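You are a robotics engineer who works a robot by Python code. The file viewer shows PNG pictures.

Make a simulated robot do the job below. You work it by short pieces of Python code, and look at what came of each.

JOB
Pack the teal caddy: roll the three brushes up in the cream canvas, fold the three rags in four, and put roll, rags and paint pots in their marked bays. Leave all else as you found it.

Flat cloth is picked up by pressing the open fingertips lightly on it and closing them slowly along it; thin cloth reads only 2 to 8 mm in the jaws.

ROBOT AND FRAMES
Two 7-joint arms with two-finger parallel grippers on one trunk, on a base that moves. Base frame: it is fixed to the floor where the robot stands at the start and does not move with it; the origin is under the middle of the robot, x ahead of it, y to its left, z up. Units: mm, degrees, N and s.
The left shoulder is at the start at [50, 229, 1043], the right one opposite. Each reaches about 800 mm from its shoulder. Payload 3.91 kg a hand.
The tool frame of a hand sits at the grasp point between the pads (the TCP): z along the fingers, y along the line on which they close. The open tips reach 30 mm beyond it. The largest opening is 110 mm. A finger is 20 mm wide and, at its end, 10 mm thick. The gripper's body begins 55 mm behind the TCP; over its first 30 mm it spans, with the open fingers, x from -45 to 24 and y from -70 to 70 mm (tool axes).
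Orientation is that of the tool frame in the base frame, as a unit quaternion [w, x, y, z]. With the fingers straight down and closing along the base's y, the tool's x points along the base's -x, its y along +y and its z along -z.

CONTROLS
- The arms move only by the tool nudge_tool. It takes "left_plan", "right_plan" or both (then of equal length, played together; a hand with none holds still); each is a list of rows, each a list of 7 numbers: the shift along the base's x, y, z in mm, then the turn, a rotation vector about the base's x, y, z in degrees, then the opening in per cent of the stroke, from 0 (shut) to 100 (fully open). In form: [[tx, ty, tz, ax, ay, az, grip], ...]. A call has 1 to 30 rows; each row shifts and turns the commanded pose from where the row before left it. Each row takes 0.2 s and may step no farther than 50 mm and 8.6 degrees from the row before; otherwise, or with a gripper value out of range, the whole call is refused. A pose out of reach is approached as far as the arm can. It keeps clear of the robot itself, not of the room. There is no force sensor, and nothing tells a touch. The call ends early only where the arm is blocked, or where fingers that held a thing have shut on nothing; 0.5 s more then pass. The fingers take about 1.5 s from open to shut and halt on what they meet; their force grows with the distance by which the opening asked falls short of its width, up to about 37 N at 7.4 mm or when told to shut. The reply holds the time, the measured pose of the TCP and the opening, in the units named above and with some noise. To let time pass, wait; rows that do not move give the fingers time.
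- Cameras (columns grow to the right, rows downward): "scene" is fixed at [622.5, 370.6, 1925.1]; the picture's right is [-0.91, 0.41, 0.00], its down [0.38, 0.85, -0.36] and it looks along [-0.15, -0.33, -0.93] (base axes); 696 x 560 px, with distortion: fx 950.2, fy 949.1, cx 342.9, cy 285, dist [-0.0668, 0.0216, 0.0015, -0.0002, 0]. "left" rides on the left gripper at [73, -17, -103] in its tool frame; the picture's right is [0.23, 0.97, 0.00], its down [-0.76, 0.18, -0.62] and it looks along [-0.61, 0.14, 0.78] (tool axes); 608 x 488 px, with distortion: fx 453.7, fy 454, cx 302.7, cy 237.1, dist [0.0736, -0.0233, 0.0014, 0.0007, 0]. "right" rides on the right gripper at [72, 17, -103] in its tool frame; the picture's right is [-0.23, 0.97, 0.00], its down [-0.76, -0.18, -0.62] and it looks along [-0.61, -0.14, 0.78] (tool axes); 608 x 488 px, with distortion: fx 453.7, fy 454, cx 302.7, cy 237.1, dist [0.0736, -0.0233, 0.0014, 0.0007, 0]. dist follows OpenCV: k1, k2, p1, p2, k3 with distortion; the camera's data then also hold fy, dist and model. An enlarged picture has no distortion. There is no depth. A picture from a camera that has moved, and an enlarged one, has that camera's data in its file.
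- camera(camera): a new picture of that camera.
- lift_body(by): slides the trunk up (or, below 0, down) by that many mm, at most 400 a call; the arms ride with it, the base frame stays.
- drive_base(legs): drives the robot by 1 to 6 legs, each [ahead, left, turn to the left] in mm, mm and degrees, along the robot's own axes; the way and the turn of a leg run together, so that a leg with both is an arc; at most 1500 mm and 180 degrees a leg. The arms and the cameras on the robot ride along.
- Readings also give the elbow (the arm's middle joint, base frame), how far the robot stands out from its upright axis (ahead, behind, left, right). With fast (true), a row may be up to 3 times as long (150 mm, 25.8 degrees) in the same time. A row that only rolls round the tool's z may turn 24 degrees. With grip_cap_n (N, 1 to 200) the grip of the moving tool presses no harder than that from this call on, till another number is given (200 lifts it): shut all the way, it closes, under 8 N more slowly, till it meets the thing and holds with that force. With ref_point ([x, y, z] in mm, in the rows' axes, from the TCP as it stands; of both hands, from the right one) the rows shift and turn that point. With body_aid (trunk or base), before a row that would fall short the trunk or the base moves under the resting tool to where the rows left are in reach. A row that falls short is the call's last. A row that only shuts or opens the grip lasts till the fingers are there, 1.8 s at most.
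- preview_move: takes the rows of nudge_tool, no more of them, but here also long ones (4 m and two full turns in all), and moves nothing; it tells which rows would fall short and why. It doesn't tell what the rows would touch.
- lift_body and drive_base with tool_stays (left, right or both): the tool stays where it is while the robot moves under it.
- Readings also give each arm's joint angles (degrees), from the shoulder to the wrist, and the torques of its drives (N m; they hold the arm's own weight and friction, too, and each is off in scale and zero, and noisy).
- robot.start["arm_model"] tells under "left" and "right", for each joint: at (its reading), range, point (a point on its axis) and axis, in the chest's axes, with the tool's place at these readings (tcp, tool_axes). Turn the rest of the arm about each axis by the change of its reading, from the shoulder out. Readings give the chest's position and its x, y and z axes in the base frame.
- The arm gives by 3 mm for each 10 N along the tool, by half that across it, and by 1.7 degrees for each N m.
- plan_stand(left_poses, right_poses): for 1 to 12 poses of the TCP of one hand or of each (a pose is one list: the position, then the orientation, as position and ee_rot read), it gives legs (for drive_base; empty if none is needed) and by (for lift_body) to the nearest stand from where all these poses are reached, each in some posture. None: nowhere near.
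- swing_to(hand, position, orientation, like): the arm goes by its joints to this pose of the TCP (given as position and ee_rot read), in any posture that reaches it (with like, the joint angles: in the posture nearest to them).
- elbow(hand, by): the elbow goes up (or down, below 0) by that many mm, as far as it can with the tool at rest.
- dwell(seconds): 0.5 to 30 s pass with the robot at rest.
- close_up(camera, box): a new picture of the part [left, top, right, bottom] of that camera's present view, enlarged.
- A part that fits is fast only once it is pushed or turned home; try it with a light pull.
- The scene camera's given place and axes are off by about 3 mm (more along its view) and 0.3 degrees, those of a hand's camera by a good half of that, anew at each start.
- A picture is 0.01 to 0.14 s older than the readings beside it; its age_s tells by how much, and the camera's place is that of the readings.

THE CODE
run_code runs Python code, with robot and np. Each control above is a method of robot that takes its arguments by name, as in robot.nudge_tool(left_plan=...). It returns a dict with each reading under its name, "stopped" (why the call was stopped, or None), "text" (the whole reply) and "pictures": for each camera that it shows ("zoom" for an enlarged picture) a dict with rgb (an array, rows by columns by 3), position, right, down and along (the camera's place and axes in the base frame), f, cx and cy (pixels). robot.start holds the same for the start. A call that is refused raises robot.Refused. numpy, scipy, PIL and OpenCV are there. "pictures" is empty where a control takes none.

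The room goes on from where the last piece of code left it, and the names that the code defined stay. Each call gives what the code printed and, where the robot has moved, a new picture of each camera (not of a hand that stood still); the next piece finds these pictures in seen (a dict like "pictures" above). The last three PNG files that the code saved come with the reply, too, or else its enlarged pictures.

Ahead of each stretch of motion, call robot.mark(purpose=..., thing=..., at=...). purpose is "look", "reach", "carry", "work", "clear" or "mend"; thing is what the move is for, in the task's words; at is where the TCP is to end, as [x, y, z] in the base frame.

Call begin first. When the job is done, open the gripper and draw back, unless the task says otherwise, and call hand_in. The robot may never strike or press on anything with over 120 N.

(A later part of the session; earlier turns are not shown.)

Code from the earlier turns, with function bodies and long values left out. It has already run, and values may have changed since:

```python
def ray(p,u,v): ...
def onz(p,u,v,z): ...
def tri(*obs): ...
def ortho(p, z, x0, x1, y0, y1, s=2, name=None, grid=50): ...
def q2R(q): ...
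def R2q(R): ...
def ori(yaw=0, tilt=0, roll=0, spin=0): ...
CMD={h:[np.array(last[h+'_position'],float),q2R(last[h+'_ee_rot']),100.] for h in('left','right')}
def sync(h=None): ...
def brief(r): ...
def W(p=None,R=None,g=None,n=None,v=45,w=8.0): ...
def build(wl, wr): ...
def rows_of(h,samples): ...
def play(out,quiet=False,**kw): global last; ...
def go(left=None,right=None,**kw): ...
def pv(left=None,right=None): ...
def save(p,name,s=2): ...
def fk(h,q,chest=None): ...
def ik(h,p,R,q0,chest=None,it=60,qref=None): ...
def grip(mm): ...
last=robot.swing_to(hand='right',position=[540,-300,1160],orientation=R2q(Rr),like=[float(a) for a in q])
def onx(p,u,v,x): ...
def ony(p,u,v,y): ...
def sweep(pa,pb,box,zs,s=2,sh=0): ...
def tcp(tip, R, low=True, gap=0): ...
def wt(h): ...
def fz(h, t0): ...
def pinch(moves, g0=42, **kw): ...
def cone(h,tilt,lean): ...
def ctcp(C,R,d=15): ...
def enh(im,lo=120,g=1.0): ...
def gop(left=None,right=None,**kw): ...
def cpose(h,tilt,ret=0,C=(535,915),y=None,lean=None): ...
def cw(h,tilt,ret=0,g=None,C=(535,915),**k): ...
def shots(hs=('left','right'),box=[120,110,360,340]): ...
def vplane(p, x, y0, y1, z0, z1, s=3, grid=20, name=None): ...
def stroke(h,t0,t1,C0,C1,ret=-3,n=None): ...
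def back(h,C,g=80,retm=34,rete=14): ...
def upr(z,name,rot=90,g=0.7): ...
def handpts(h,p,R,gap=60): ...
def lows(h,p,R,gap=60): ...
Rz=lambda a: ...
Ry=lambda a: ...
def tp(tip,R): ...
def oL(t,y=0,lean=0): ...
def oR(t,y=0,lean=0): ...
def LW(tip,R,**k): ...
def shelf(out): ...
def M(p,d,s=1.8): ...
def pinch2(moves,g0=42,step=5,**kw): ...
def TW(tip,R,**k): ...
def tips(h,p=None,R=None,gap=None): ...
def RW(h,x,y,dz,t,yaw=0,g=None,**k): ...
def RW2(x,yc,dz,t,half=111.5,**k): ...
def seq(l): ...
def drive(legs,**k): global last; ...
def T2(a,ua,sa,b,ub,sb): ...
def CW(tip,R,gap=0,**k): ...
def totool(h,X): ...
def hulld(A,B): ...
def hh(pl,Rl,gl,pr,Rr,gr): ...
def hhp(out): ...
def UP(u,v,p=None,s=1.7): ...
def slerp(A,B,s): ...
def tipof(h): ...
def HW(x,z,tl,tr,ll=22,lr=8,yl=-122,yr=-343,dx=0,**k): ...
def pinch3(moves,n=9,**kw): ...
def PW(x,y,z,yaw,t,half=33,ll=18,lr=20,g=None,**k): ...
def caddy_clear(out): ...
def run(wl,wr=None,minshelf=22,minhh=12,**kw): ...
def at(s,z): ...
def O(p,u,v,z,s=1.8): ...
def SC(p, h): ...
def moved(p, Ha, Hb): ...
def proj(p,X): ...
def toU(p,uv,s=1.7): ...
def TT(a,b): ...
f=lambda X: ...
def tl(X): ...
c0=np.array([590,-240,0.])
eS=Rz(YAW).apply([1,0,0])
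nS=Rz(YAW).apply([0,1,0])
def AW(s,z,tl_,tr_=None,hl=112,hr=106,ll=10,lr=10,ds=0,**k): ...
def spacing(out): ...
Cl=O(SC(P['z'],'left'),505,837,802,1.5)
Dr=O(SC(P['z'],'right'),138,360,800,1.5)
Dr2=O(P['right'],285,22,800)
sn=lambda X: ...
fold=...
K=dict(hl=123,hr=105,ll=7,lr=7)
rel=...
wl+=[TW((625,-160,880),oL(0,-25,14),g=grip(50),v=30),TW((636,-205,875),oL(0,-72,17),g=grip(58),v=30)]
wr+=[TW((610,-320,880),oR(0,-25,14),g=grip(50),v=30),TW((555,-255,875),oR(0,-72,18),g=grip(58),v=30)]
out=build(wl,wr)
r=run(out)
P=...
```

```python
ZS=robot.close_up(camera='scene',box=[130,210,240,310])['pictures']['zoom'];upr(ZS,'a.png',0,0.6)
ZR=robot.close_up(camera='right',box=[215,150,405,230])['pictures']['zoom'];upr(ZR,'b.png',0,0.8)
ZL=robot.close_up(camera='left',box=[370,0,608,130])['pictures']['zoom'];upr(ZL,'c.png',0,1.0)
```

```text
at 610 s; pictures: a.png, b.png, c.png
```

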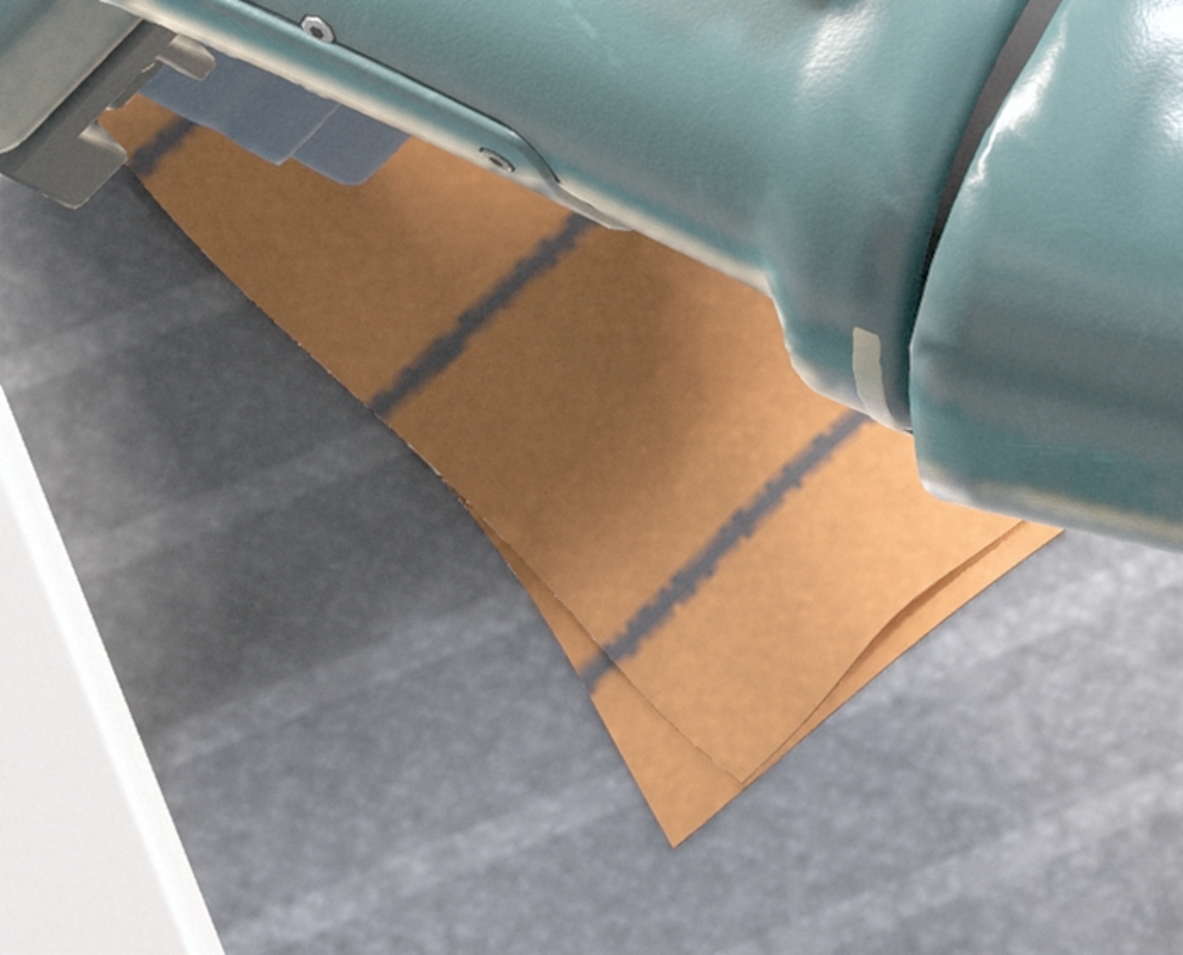

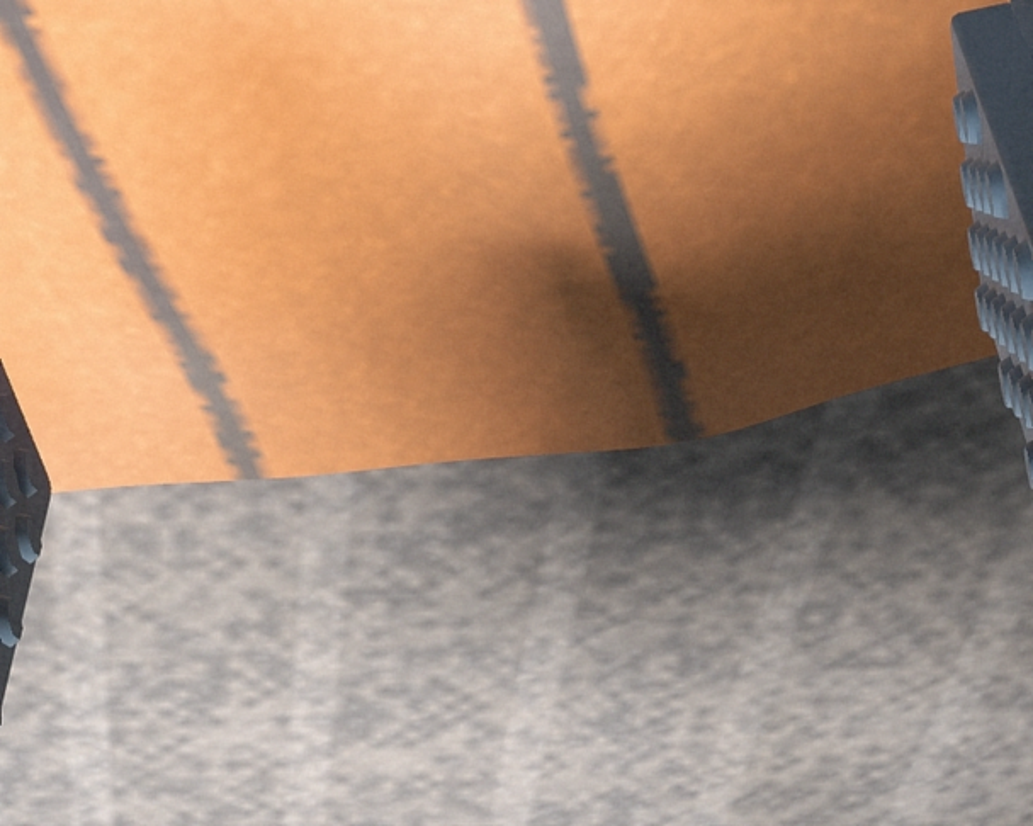

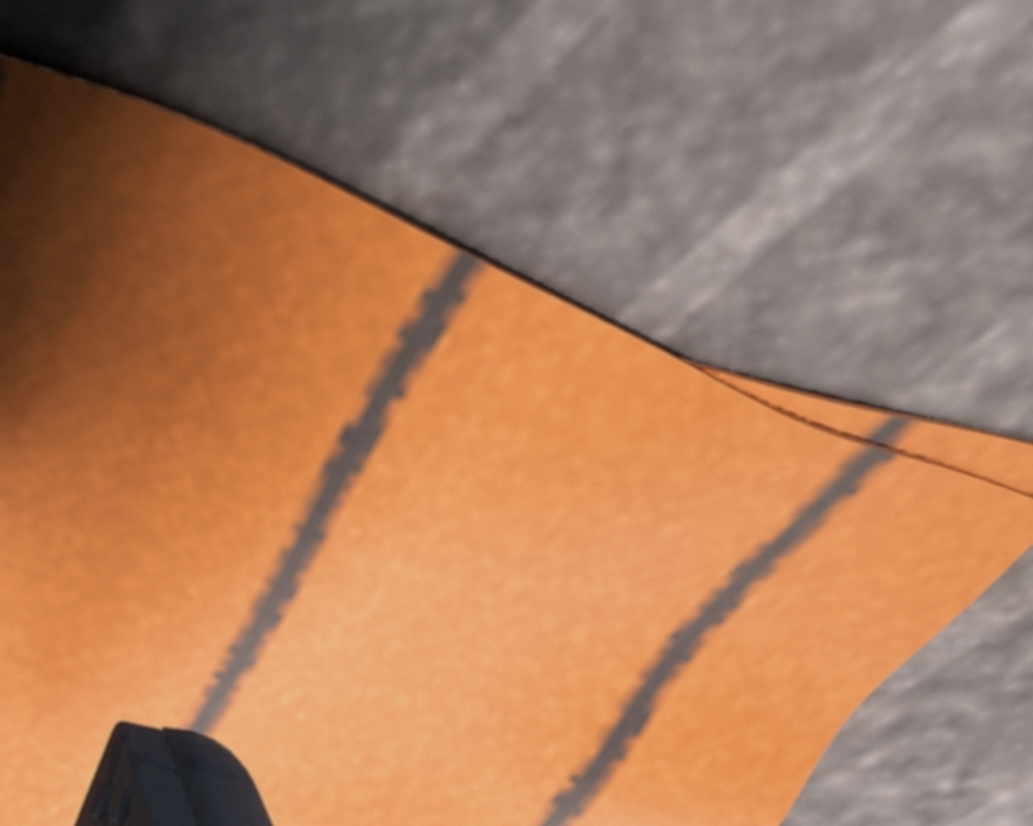

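```python
for n,(u,v,z) in dict(top3=(612,350,803),top2=(470,362,803),fold3=(540,27,808),fold2=(328,78,808),fold_right=(12,85,806),s3a=(556,180,804),s3b=(545,80,810)).items(): print('R',n,sn(O(P['right'],u,v,z)))
for n,(u,v,z) in dict(top_s=(858,80,805),topmid=(690,3,805),fold3=(535,378,810),fold_a=(393,323,810),fold_b=(672,410,810),s3=(640,60,805),foldend=(130,272,810),foldend2=(872,428,810)).items(): print('L',n,sn(O(P['left'],u,v,z)))
print('scene top3',sn(O(SC(P['z'],'left'),310,587,804,1.5)),'fold3',sn(O(SC(P['z'],'right'),565,385,808,1.5)))
print(sn(tipof('left')),sn(tipof('right')))
```

```text
R top3 (75.6, 2.6)
R top2 (67.2, -46.0)
R fold3 (-46.1, 3.9)
R fold2 (-46.6, -45.0)
R fold_right (-60.2, -112.4)
R s3a (-1.8, -1.3)
R s3b (-35.0, 2.4)
L top_s (68.1, -44.9)
L topmid (75.1, -2.4)
L fold3 (-53.5, 3.3)
L fold_a (-40.0, 52.1)
L fold_b (-56.5, -46.5)
L s3 (60.5, 3.8)
L foldend (-41.2, 130.1)
L foldend2 (-45.1, -114.7)
scene top3 (71.7, 7.0) fold3 (-49.2, 3.9)
(54.6, 19.1) (-37.9, -3.5)
at 610 s; pictures: none, as the robot has not moved
```

```python
def SN(s,n,z): return c0+s*eS+n*nS+[0,0,z]
RLf=oL(0,-72,17);RRf=oR(0,-72,18)
robot.mark(purpose='work',thing='orange rag (even the layers)',at=list(SN(-38,4,826).round()))
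wl=[TW(SN(62,8,850),RLf,g=grip(60),v=25),W(),W()]
wr=[TW(SN(-14,4,830),RRf,g=grip(60),v=25),TW(SN(-13,4,808),RRf,v=14),TW(SN(-13,4,798.5),RRf,v=6)]
r=run(wl,wr)
print(np.array(last['right_position'])-CMD['right'][0])
```

```text
7 rows; every row is in reach
t 611.2 stopped None
 left [654.0, -210.7, 879.2] (cmd [654.8, -210.5, 878.7], ang err 0.1) gap 59.5 J [96, 8, -99, 55, 115, -94, -115] elbow [488.1, 10.8, 1074.1]
 right [567.7, -242.2, 831.3] (cmd [567.6, -243.1, 827.0], ang err 0.4) gap 58.8 J [94, 20, -100, 107, 74, -74, 73] elbow [478.0, -555.0, 1061.1]
 base [128.3, -237.9, 0.1] chest [128.8, -240.8, 1042.0]
[0.11658147 0.87773995 4.26830451]
at 611 s; pictures: scene, right, left
```

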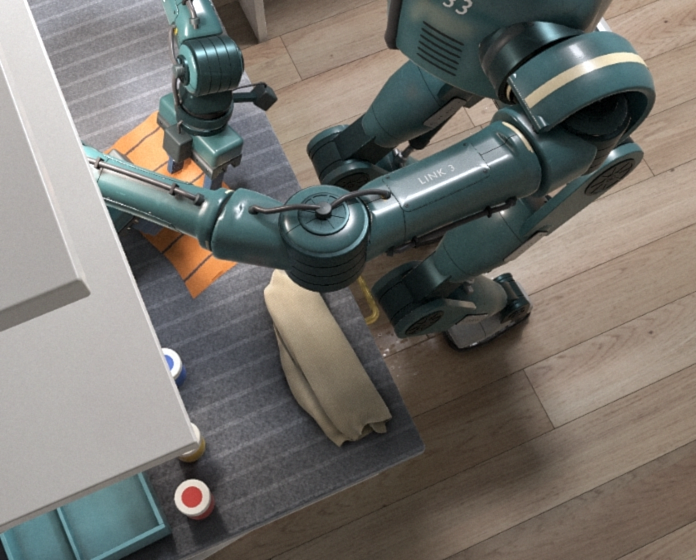

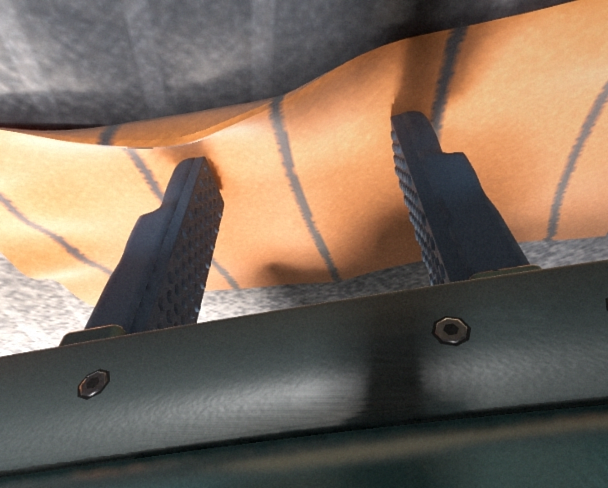

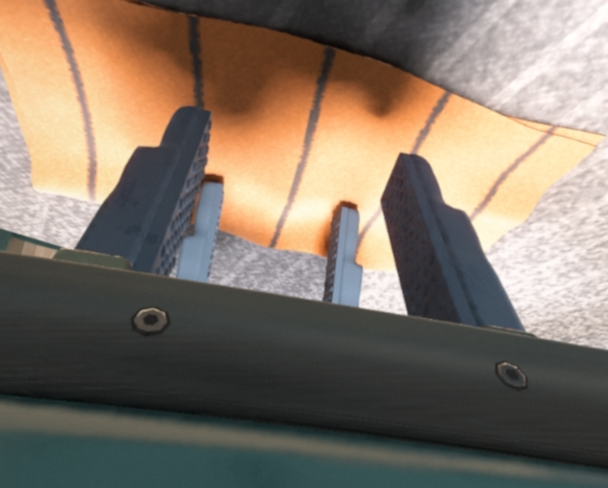

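```python
r=run(None,[TW(SN(-30,4,799.5),RRf,v=4)])
P=shots(box=None)
ZL=robot.close_up(camera='left',box=[180,0,480,160])['pictures']['zoom'];upr(ZL,'c.png',0,0.7)
```

```text
5 rows; every row is in reach
t 612.5 stopped None
 left [654.1, -210.5, 878.8] (cmd [654.8, -210.5, 878.7], ang err 0.2) gap 59.5 J [96, 8, -99, 55, 115, -94, -115] elbow [487.1, 11.1, 1073.0]
 right [554.3, -246.5, 831.3] (cmd [551.4, -248.3, 828.0], ang err 0.8) gap 58.8 J [94, 21, -100, 111, 73, -75, 75] elbow [476.2, -561.2, 1061.2]
 base [128.3, -237.9, 0.1] chest [129.3, -240.7, 1041.8]
at 614 s; pictures: scene, right, a.png, b.png, c.png
```

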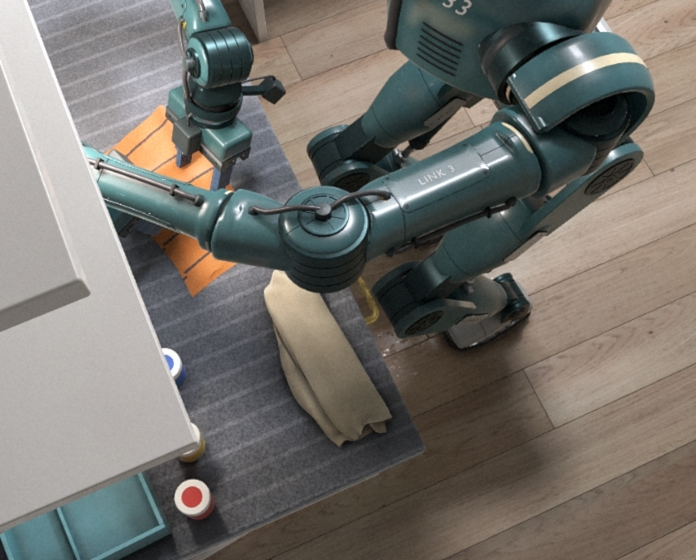

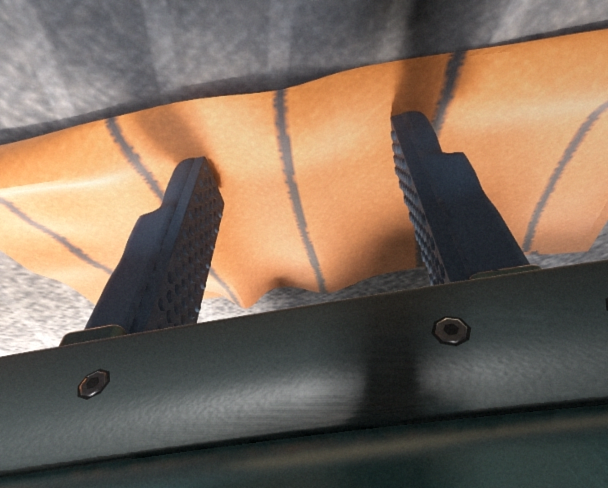

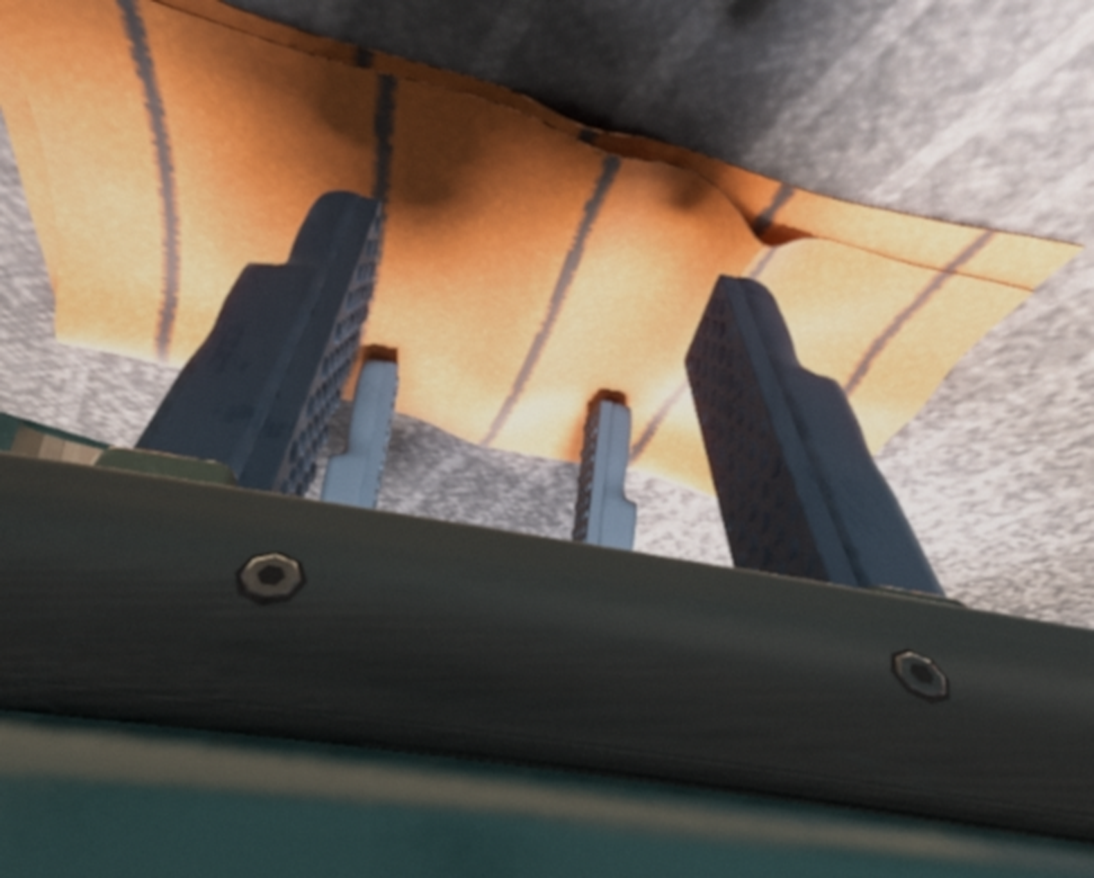

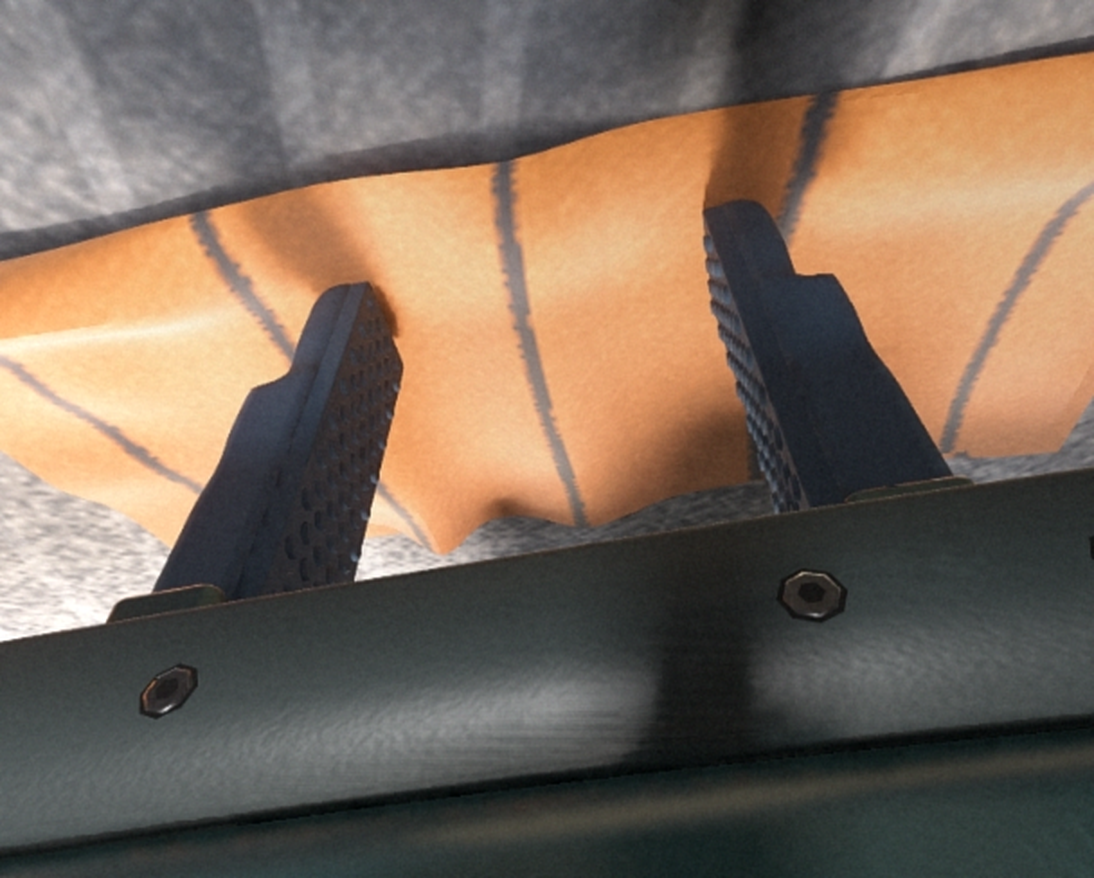

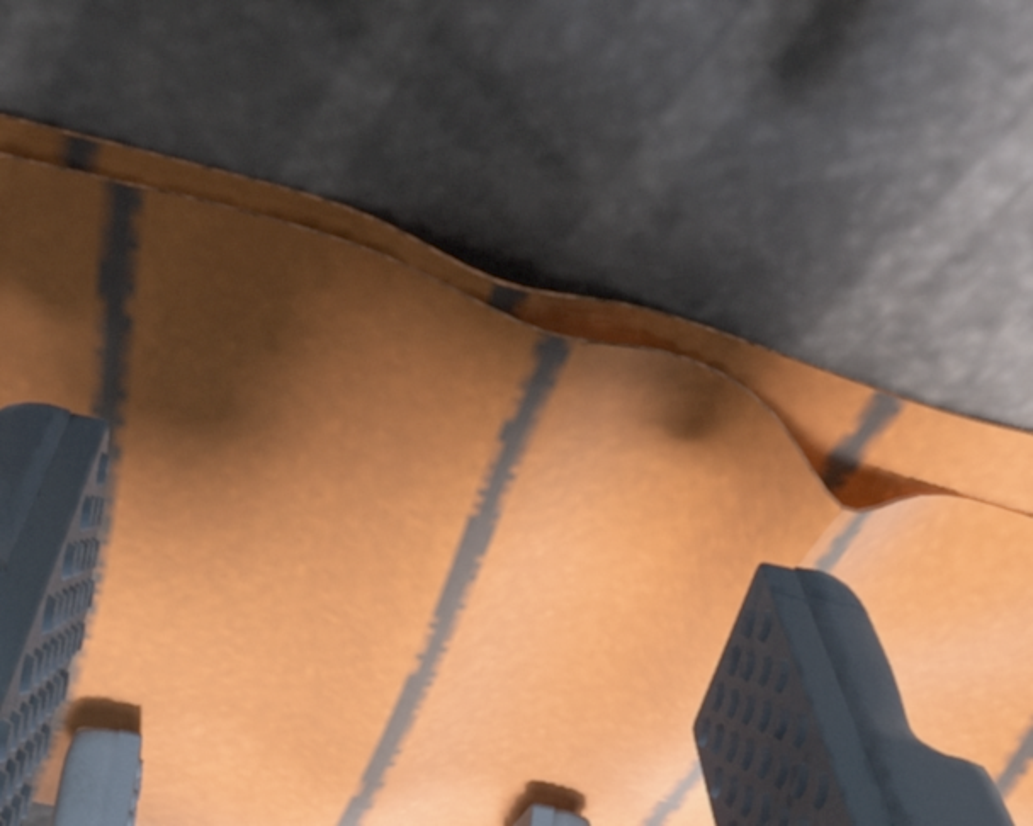

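```python
for n,(u,v,z) in dict(low_a=(80,135,802),top_a=(125,184,804),low_b=(250,178,802),top_b=(250,214,804),low_c=(700,330,802),top_c=(690,355,804),low_d=(888,396,802),top_d=(990,503,804),low_mid=(510,288,802)).items(): print(n,sn(onz(ZL,u/1.7,v/1.7,z)))
for n,(u,v,z) in dict(fold3=(505,162,806),fold2=(200,213,806),fold4=(825,93,806)).items(): print('R',n,sn(O(P['right'],u,v,z)))
print(sn(np.array(last['right_position'])+q2R(last['right_ee_rot']).apply([0,0,30])))
```

```text
low_a (68.3, 50.4)
top_a (65.2, 45.1)
low_b (68.1, 32.3)
top_b (65.2, 31.6)
low_c (63.0, -20.4)
top_c (60.9, -19.9)
low_d (60.3, -44.8)
top_d (50.2, -63.1)
low_mid (62.5, 1.9)
R fold3 (-58.7, 6.1)
R fold2 (-61.4, -41.4)
R fold4 (-57.9, 52.6)
(-26.4, 4.9)
at 614 s; pictures: none, as the robot has not moved
```

```python
r=run([TW(SN(50,6,835),oL(0,-76,17),v=6)],[TW(SN(-43,4,800),RRf,v=4)])
P=shots(box=None)
ZL=robot.close_up(camera='left',box=[150,20,470,190])['pictures']['zoom'];upr(ZL,'c.png',0,0.7)
```

```text
4 rows; every row is in reach
t 616.7 stopped None
 left [643.6, -216.4, 864.0] (cmd [644.2, -216.7, 863.7], ang err 0.1) gap 59.5 J [95, 8, -99, 58, 114, -93, -117] elbow [488.1, 11.0, 1065.9]
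 right [541.2, -251.0, 831.4] (cmd [539.1, -252.3, 828.5], ang err 0.7) gap 58.8 J [94, 22, -100, 114, 72, -76, 77] elbow [474.3, -565.9, 1061.0]
 base [128.3, -237.9, 0.1] chest [129.3, -240.7, 1041.8]
at 617 s; pictures: scene, right, left, a.png, b.png, c.png
```

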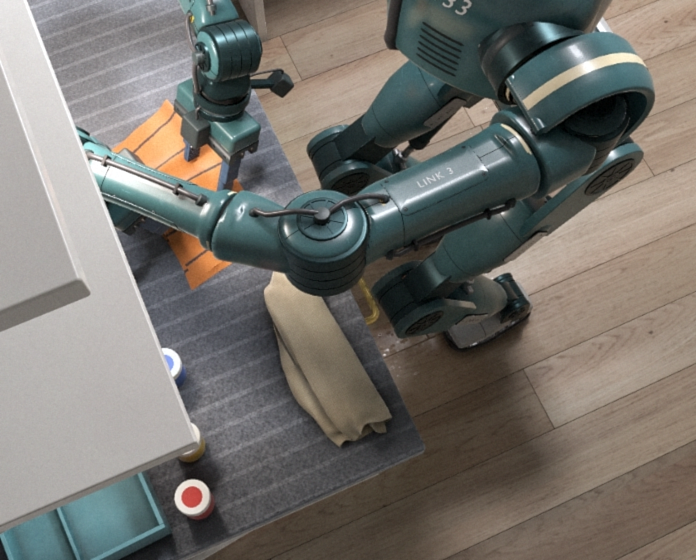

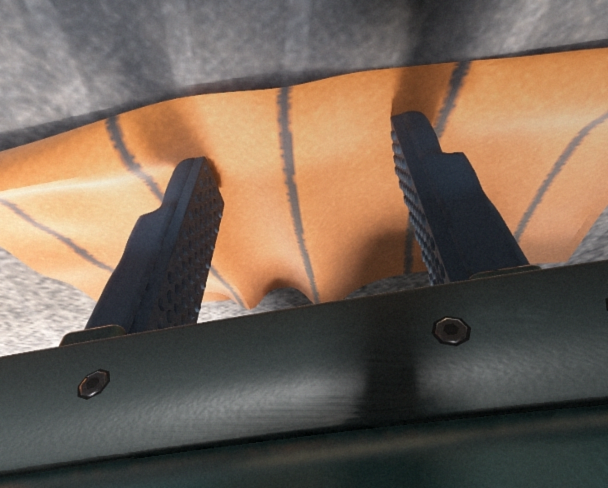

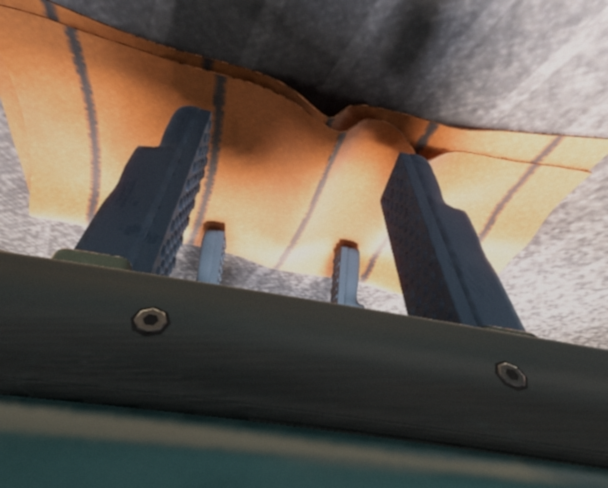

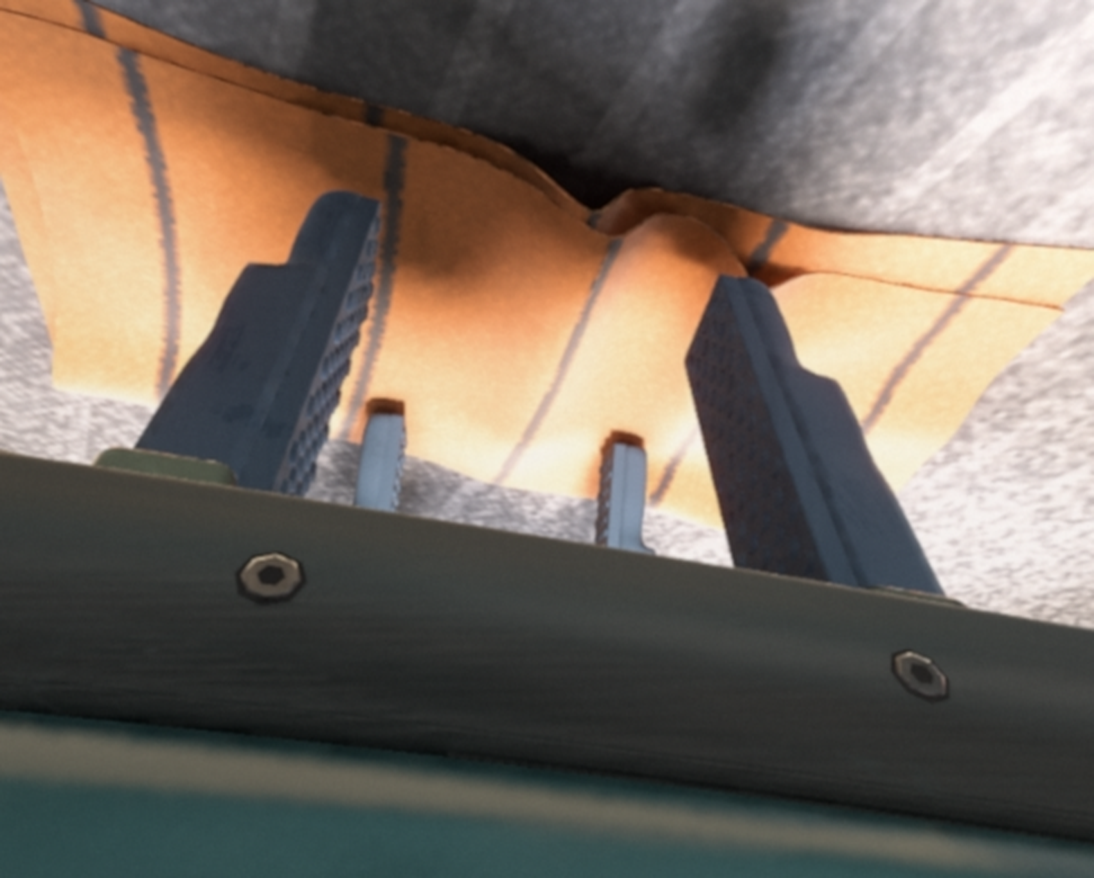

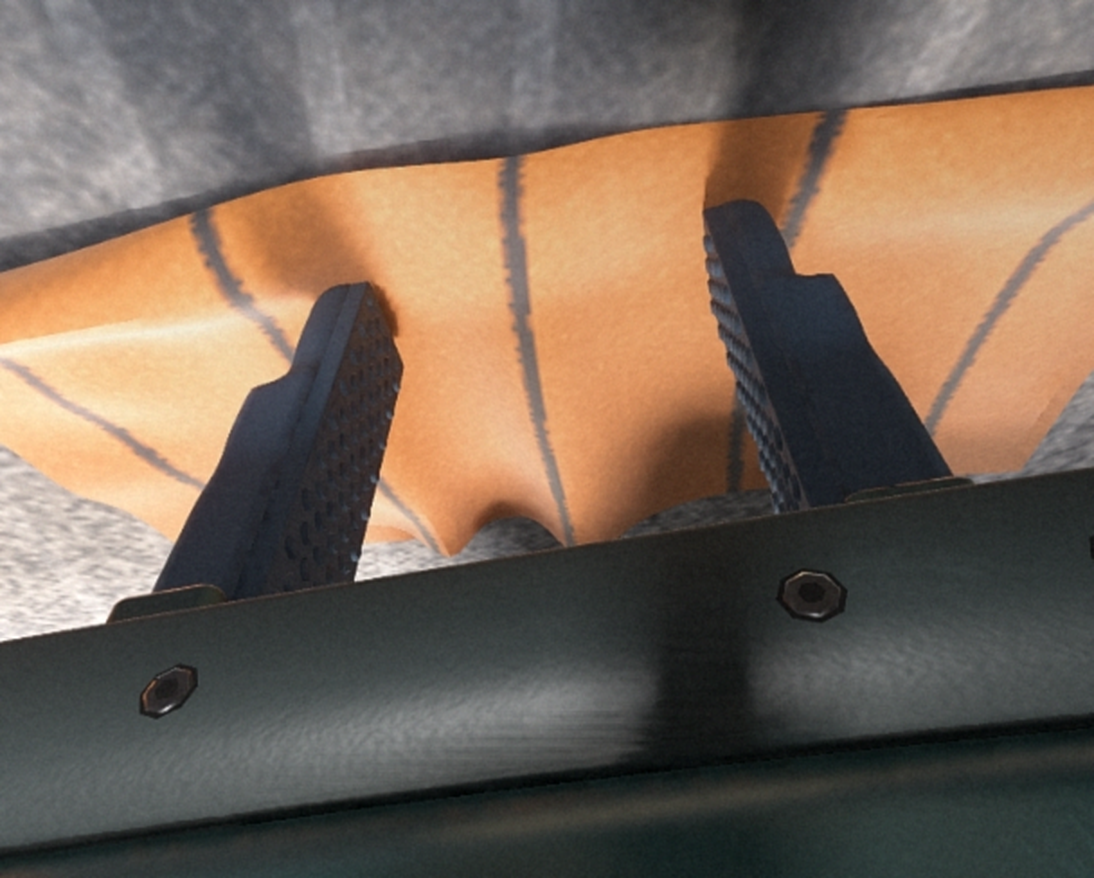

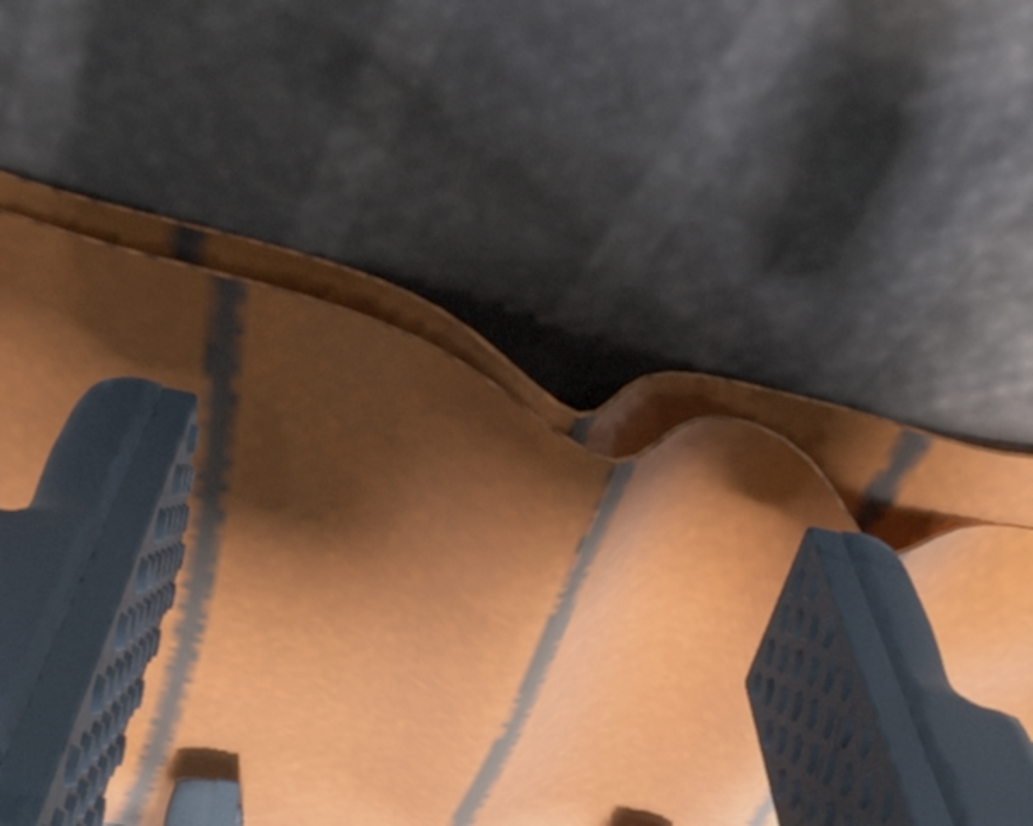

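```python
for n,(u,v,z) in dict(low_a=(185,228,802),top_a=(228,279,804),low_b=(330,265,802),top_b=(330,302,804),low_c=(760,387,802),low_c2=(830,405,802),top_c=(760,425,804),low_d=(915,430,802),top_d=(1000,526,804),crest810=(585,412,810),crest816=(585,412,816),crest822=(585,412,822)).items(): print(n,sn(onz(ZL,u/1.7,v/1.7,z)))
print('top crest',[ (sn(t[0]),t[0][2],t[1]) for t in [tri((ZL,622/1.7,462/1.7),(P['right'],572/1.8,546/1.8))]])
print('R stripe3',sn(O(P['right'],520,300,804)),sn(np.array(last['right_position'])+q2R(last['right_ee_rot']).apply([0,0,30])))
```

```text
low_a (57.5, 43.7)
top_a (53.4, 38.7)
low_b (56.0, 27.9)
top_b (52.7, 27.4)
low_c (49.4, -22.7)
low_c2 (48.6, -31.4)
top_c (45.6, -23.7)
low_d (47.0, -42.3)
top_d (36.3, -57.3)
crest810 (48.3, -2.4)
crest816 (53.3, -1.6)
crest822 (58.3, -0.8)
top crest [((46.3, -6.8), np.float64(814.7), [0.4, 0.4])]
R stripe3 (-40.0, 0.6) (-40.3, 4.7)
at 617 s; pictures: none, as the robot has not moved
```

```python
RLf=oL(0,-79,16)
robot.mark(purpose='reach',thing='orange rag (second fold)',at=list(SN(48,1,829).round()))
r=run([TW(SN(40,0.5,812),RLf,g=grip(56),v=12),TW(SN(39.5,0.5,799.5),RLf,v=6)],[W(),TW(SN(-41,4,798),RRf)])
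for h in('left','right'): print(np.array(last[h+'_position'])-CMD[h][0])
ZL=robot.close_up(camera='left',box=[150,60,470,230])['pictures']['zoom'];upr(ZL,'c.png',0,0.7)
```

```text
6 rows; every row is in reach
t 618.4 stopped None
 left [634.9, -226.0, 835.2] (cmd [635.5, -225.7, 828.3], ang err 0.4) gap 55.4 J [92, 7, -100, 60, 111, -91, -118] elbow [489.0, 6.2, 1050.9]
 right [541.6, -250.7, 831.2] (cmd [541.0, -251.7, 826.5], ang err 0.4) gap 58.8 J [94, 22, -100, 114, 72, -76, 77] elbow [475.1, -565.0, 1061.0]
 base [128.3, -237.9, 0.1] chest [128.3, -240.6, 1041.9]
[-0.62941753 -0.25952214  6.86214912]
[0.64616393 1.03021579 4.66830451]
at 618 s; pictures: scene, left, c.png
```

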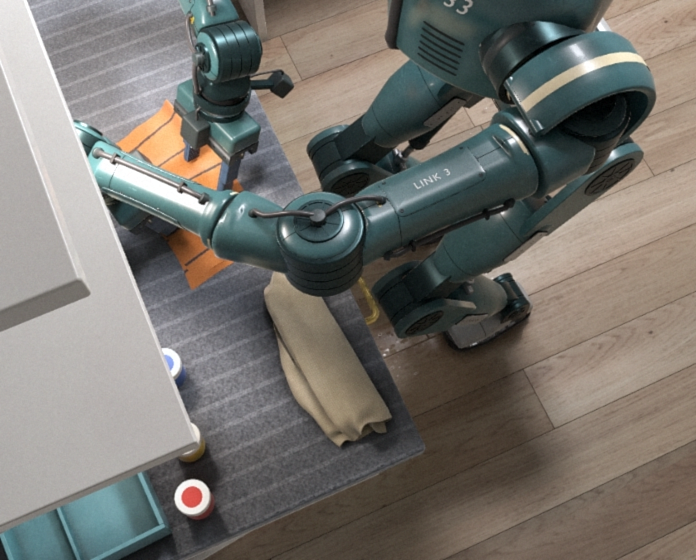

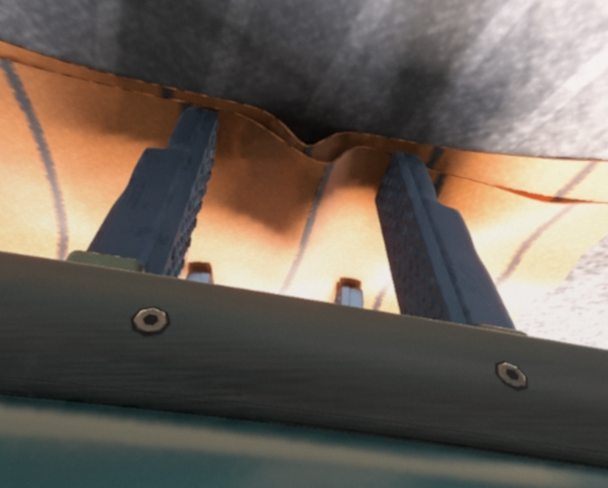

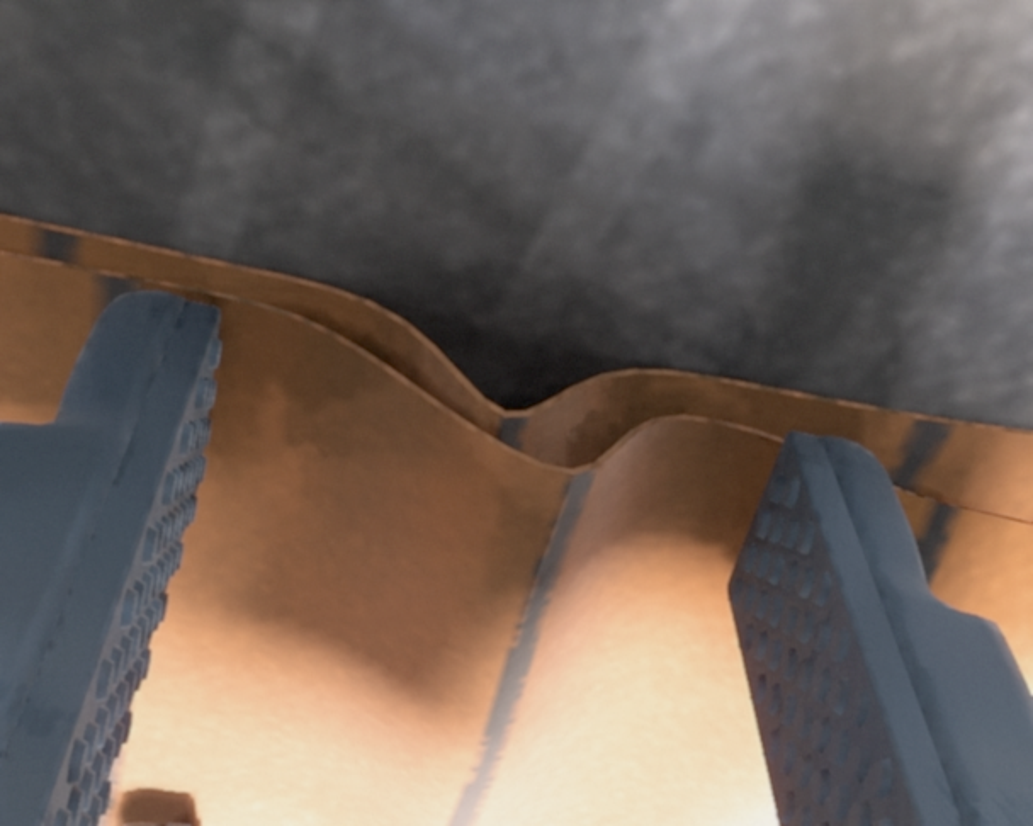

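```python
robot.mark(purpose='work',thing='orange rag (second fold)',at=list(SN(48,1,829).round()))
r=pinch3({'left':(0,0,1),'right':(0,0,0)},n=4)
P=shots(box=None)
ZL=robot.close_up(camera='left',box=[150,60,470,230])['pictures']['zoom'];upr(ZL,'c.png',0,0.7)
```

```text
t 622.0 stopped None
 left [634.8, -224.0, 835.0] (cmd [635.5, -225.7, 829.3], ang err 0.4) gap 8.2 J [92, 7, -100, 60, 111, -91, -117] elbow [489.0, 9.0, 1051.0]
 right [542.2, -248.9, 831.4] (cmd [541.0, -251.7, 826.5], ang err 0.7) gap 4.4 J [94, 22, -100, 114, 72, -75, 77] elbow [475.2, -566.0, 1058.9]
 base [128.3, -237.9, 0.1] chest [128.5, -240.2, 1041.8]
at 622 s; pictures: scene, right, left, a.png, b.png, c.png
```

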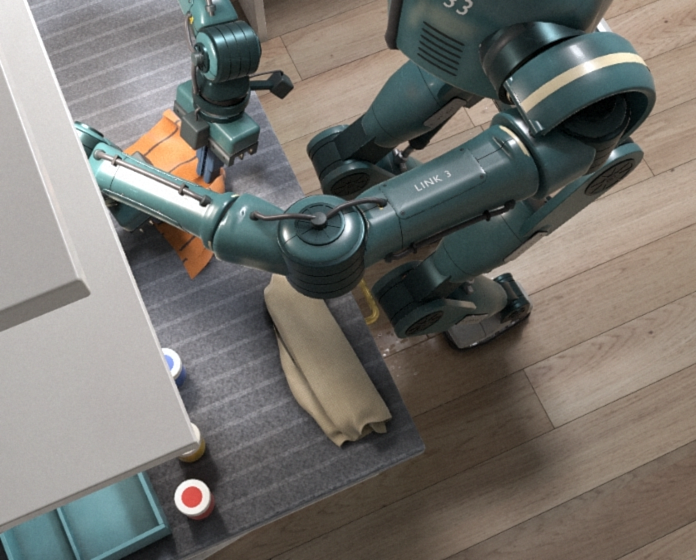

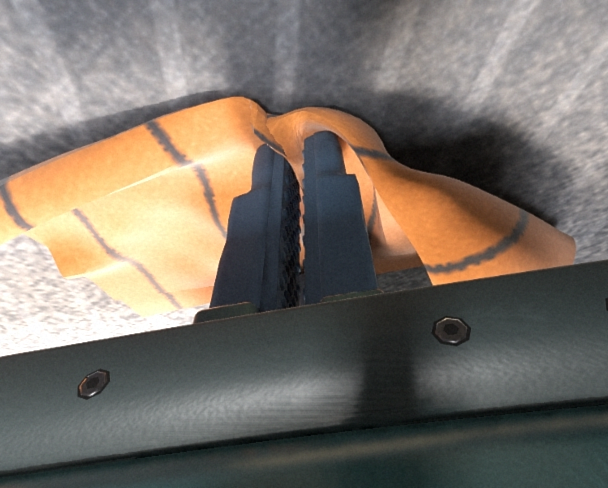

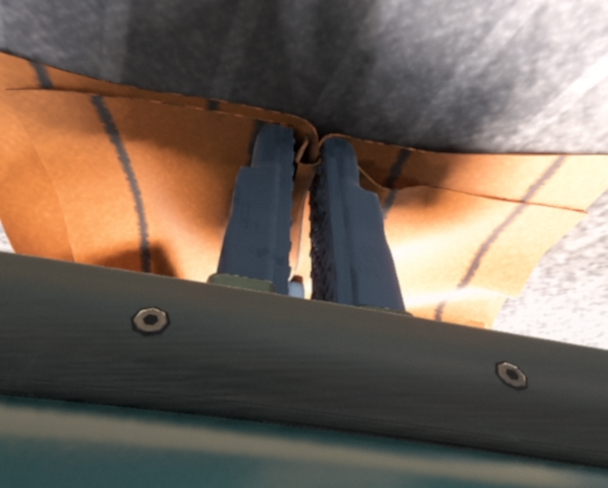

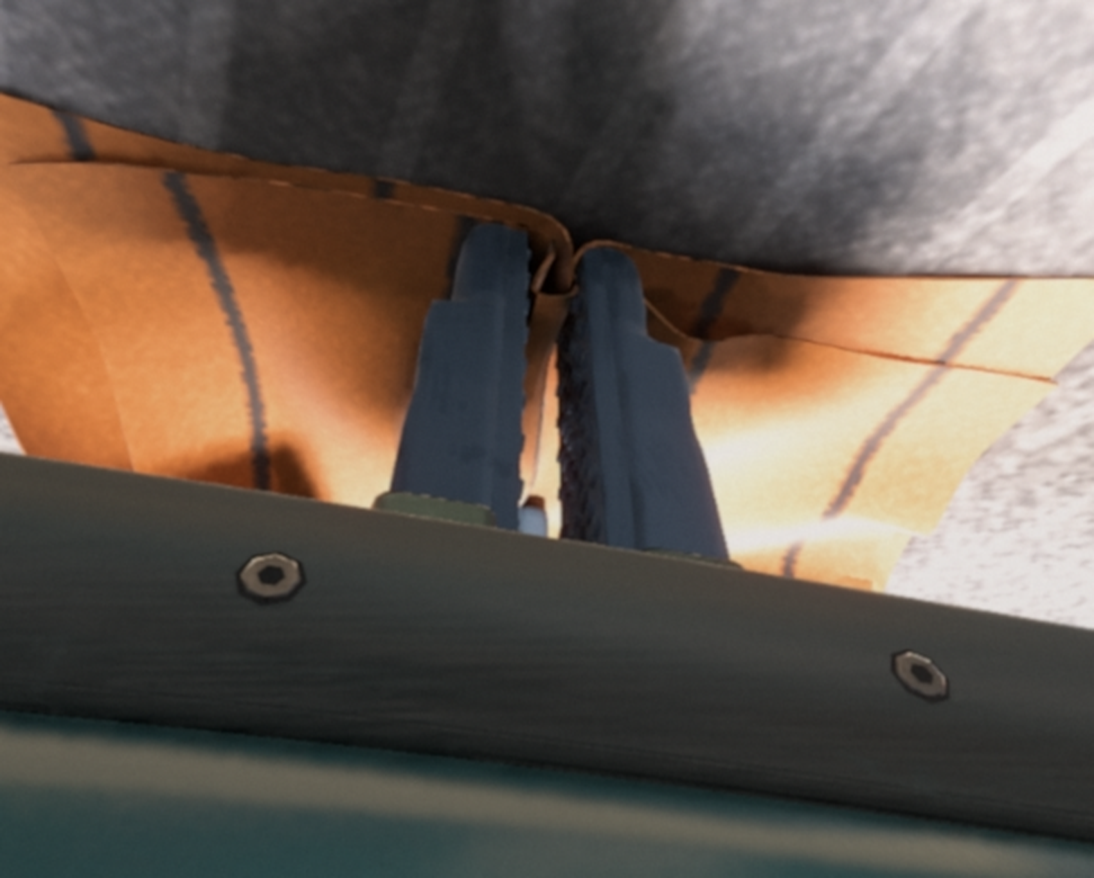

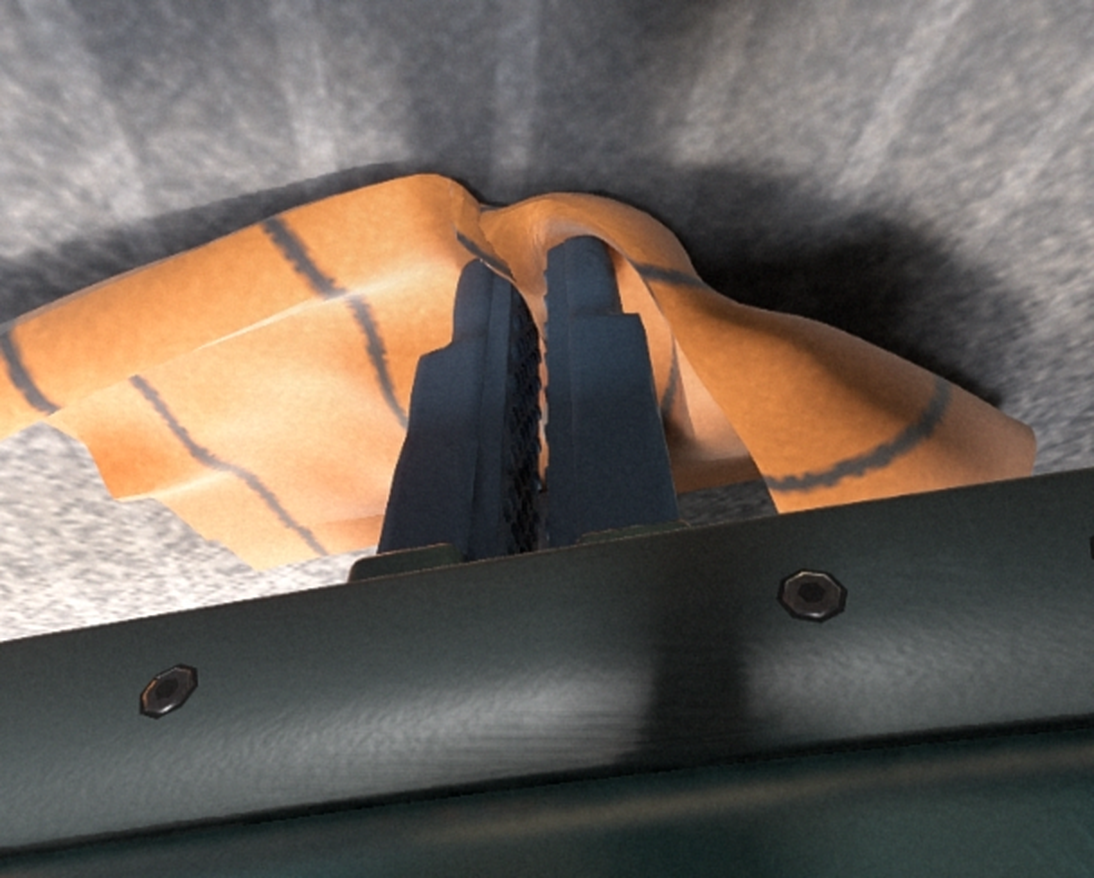

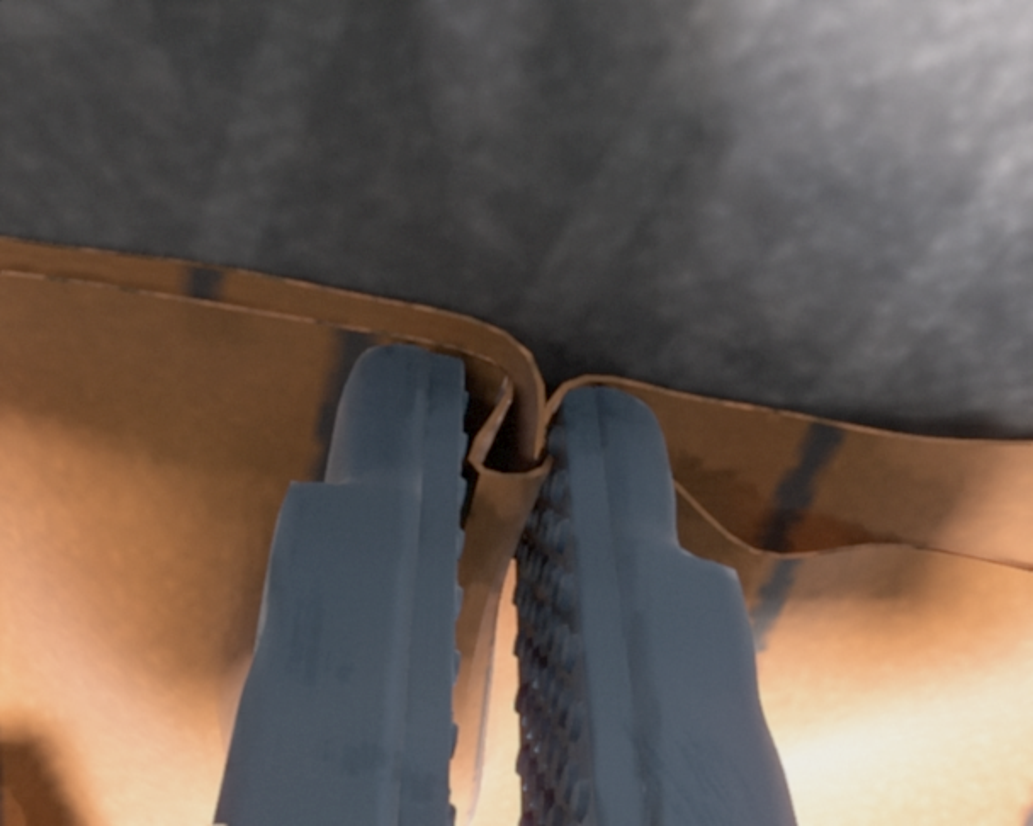

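```python
r=run([W(CMD['left'][0]+[0,0.8,4],n=2),W(n=2)],[W(CMD['right'][0]+[0.5,1,3],n=2),W()])
mid=(tipof('left')+tipof('right'))/2;print(mid,np.linalg.norm(tipof('left')-tipof('right')))
if 2.8<last['left_finger_gap']<7:
    K2=dict(half=40.5,ll=16,lr=18)
    r=run(*seq([PW(mid[0],mid[1],830,-75,0,v=10,**K2),PW(mid[0],mid[1],925,-73,0,v=18,**K2)]))
P=shots(box=[100,80,340,300])
```

```text
4 rows; every row is in reach
t 623.0 stopped None
 left [634.3, -225.0, 835.3] (cmd [635.5, -224.9, 833.3], ang err 0.2) gap 7.5 J [93, 7, -101, 61, 112, -90, -117] elbow [488.9, 9.0, 1056.0]
 right [542.8, -249.3, 832.1] (cmd [541.5, -250.7, 829.5], ang err 0.6) gap 2.0 J [94, 22, -100, 114, 72, -75, 77] elbow [475.0, -566.1, 1061.1]
 base [128.4, -237.9, 0.1] chest [129.0, -240.6, 1043.6]
[ 588.84141938 -237.19188558  802.75      ] 80.11728604278764
at 623 s; pictures: scene, a.png, b.png, c.png
```

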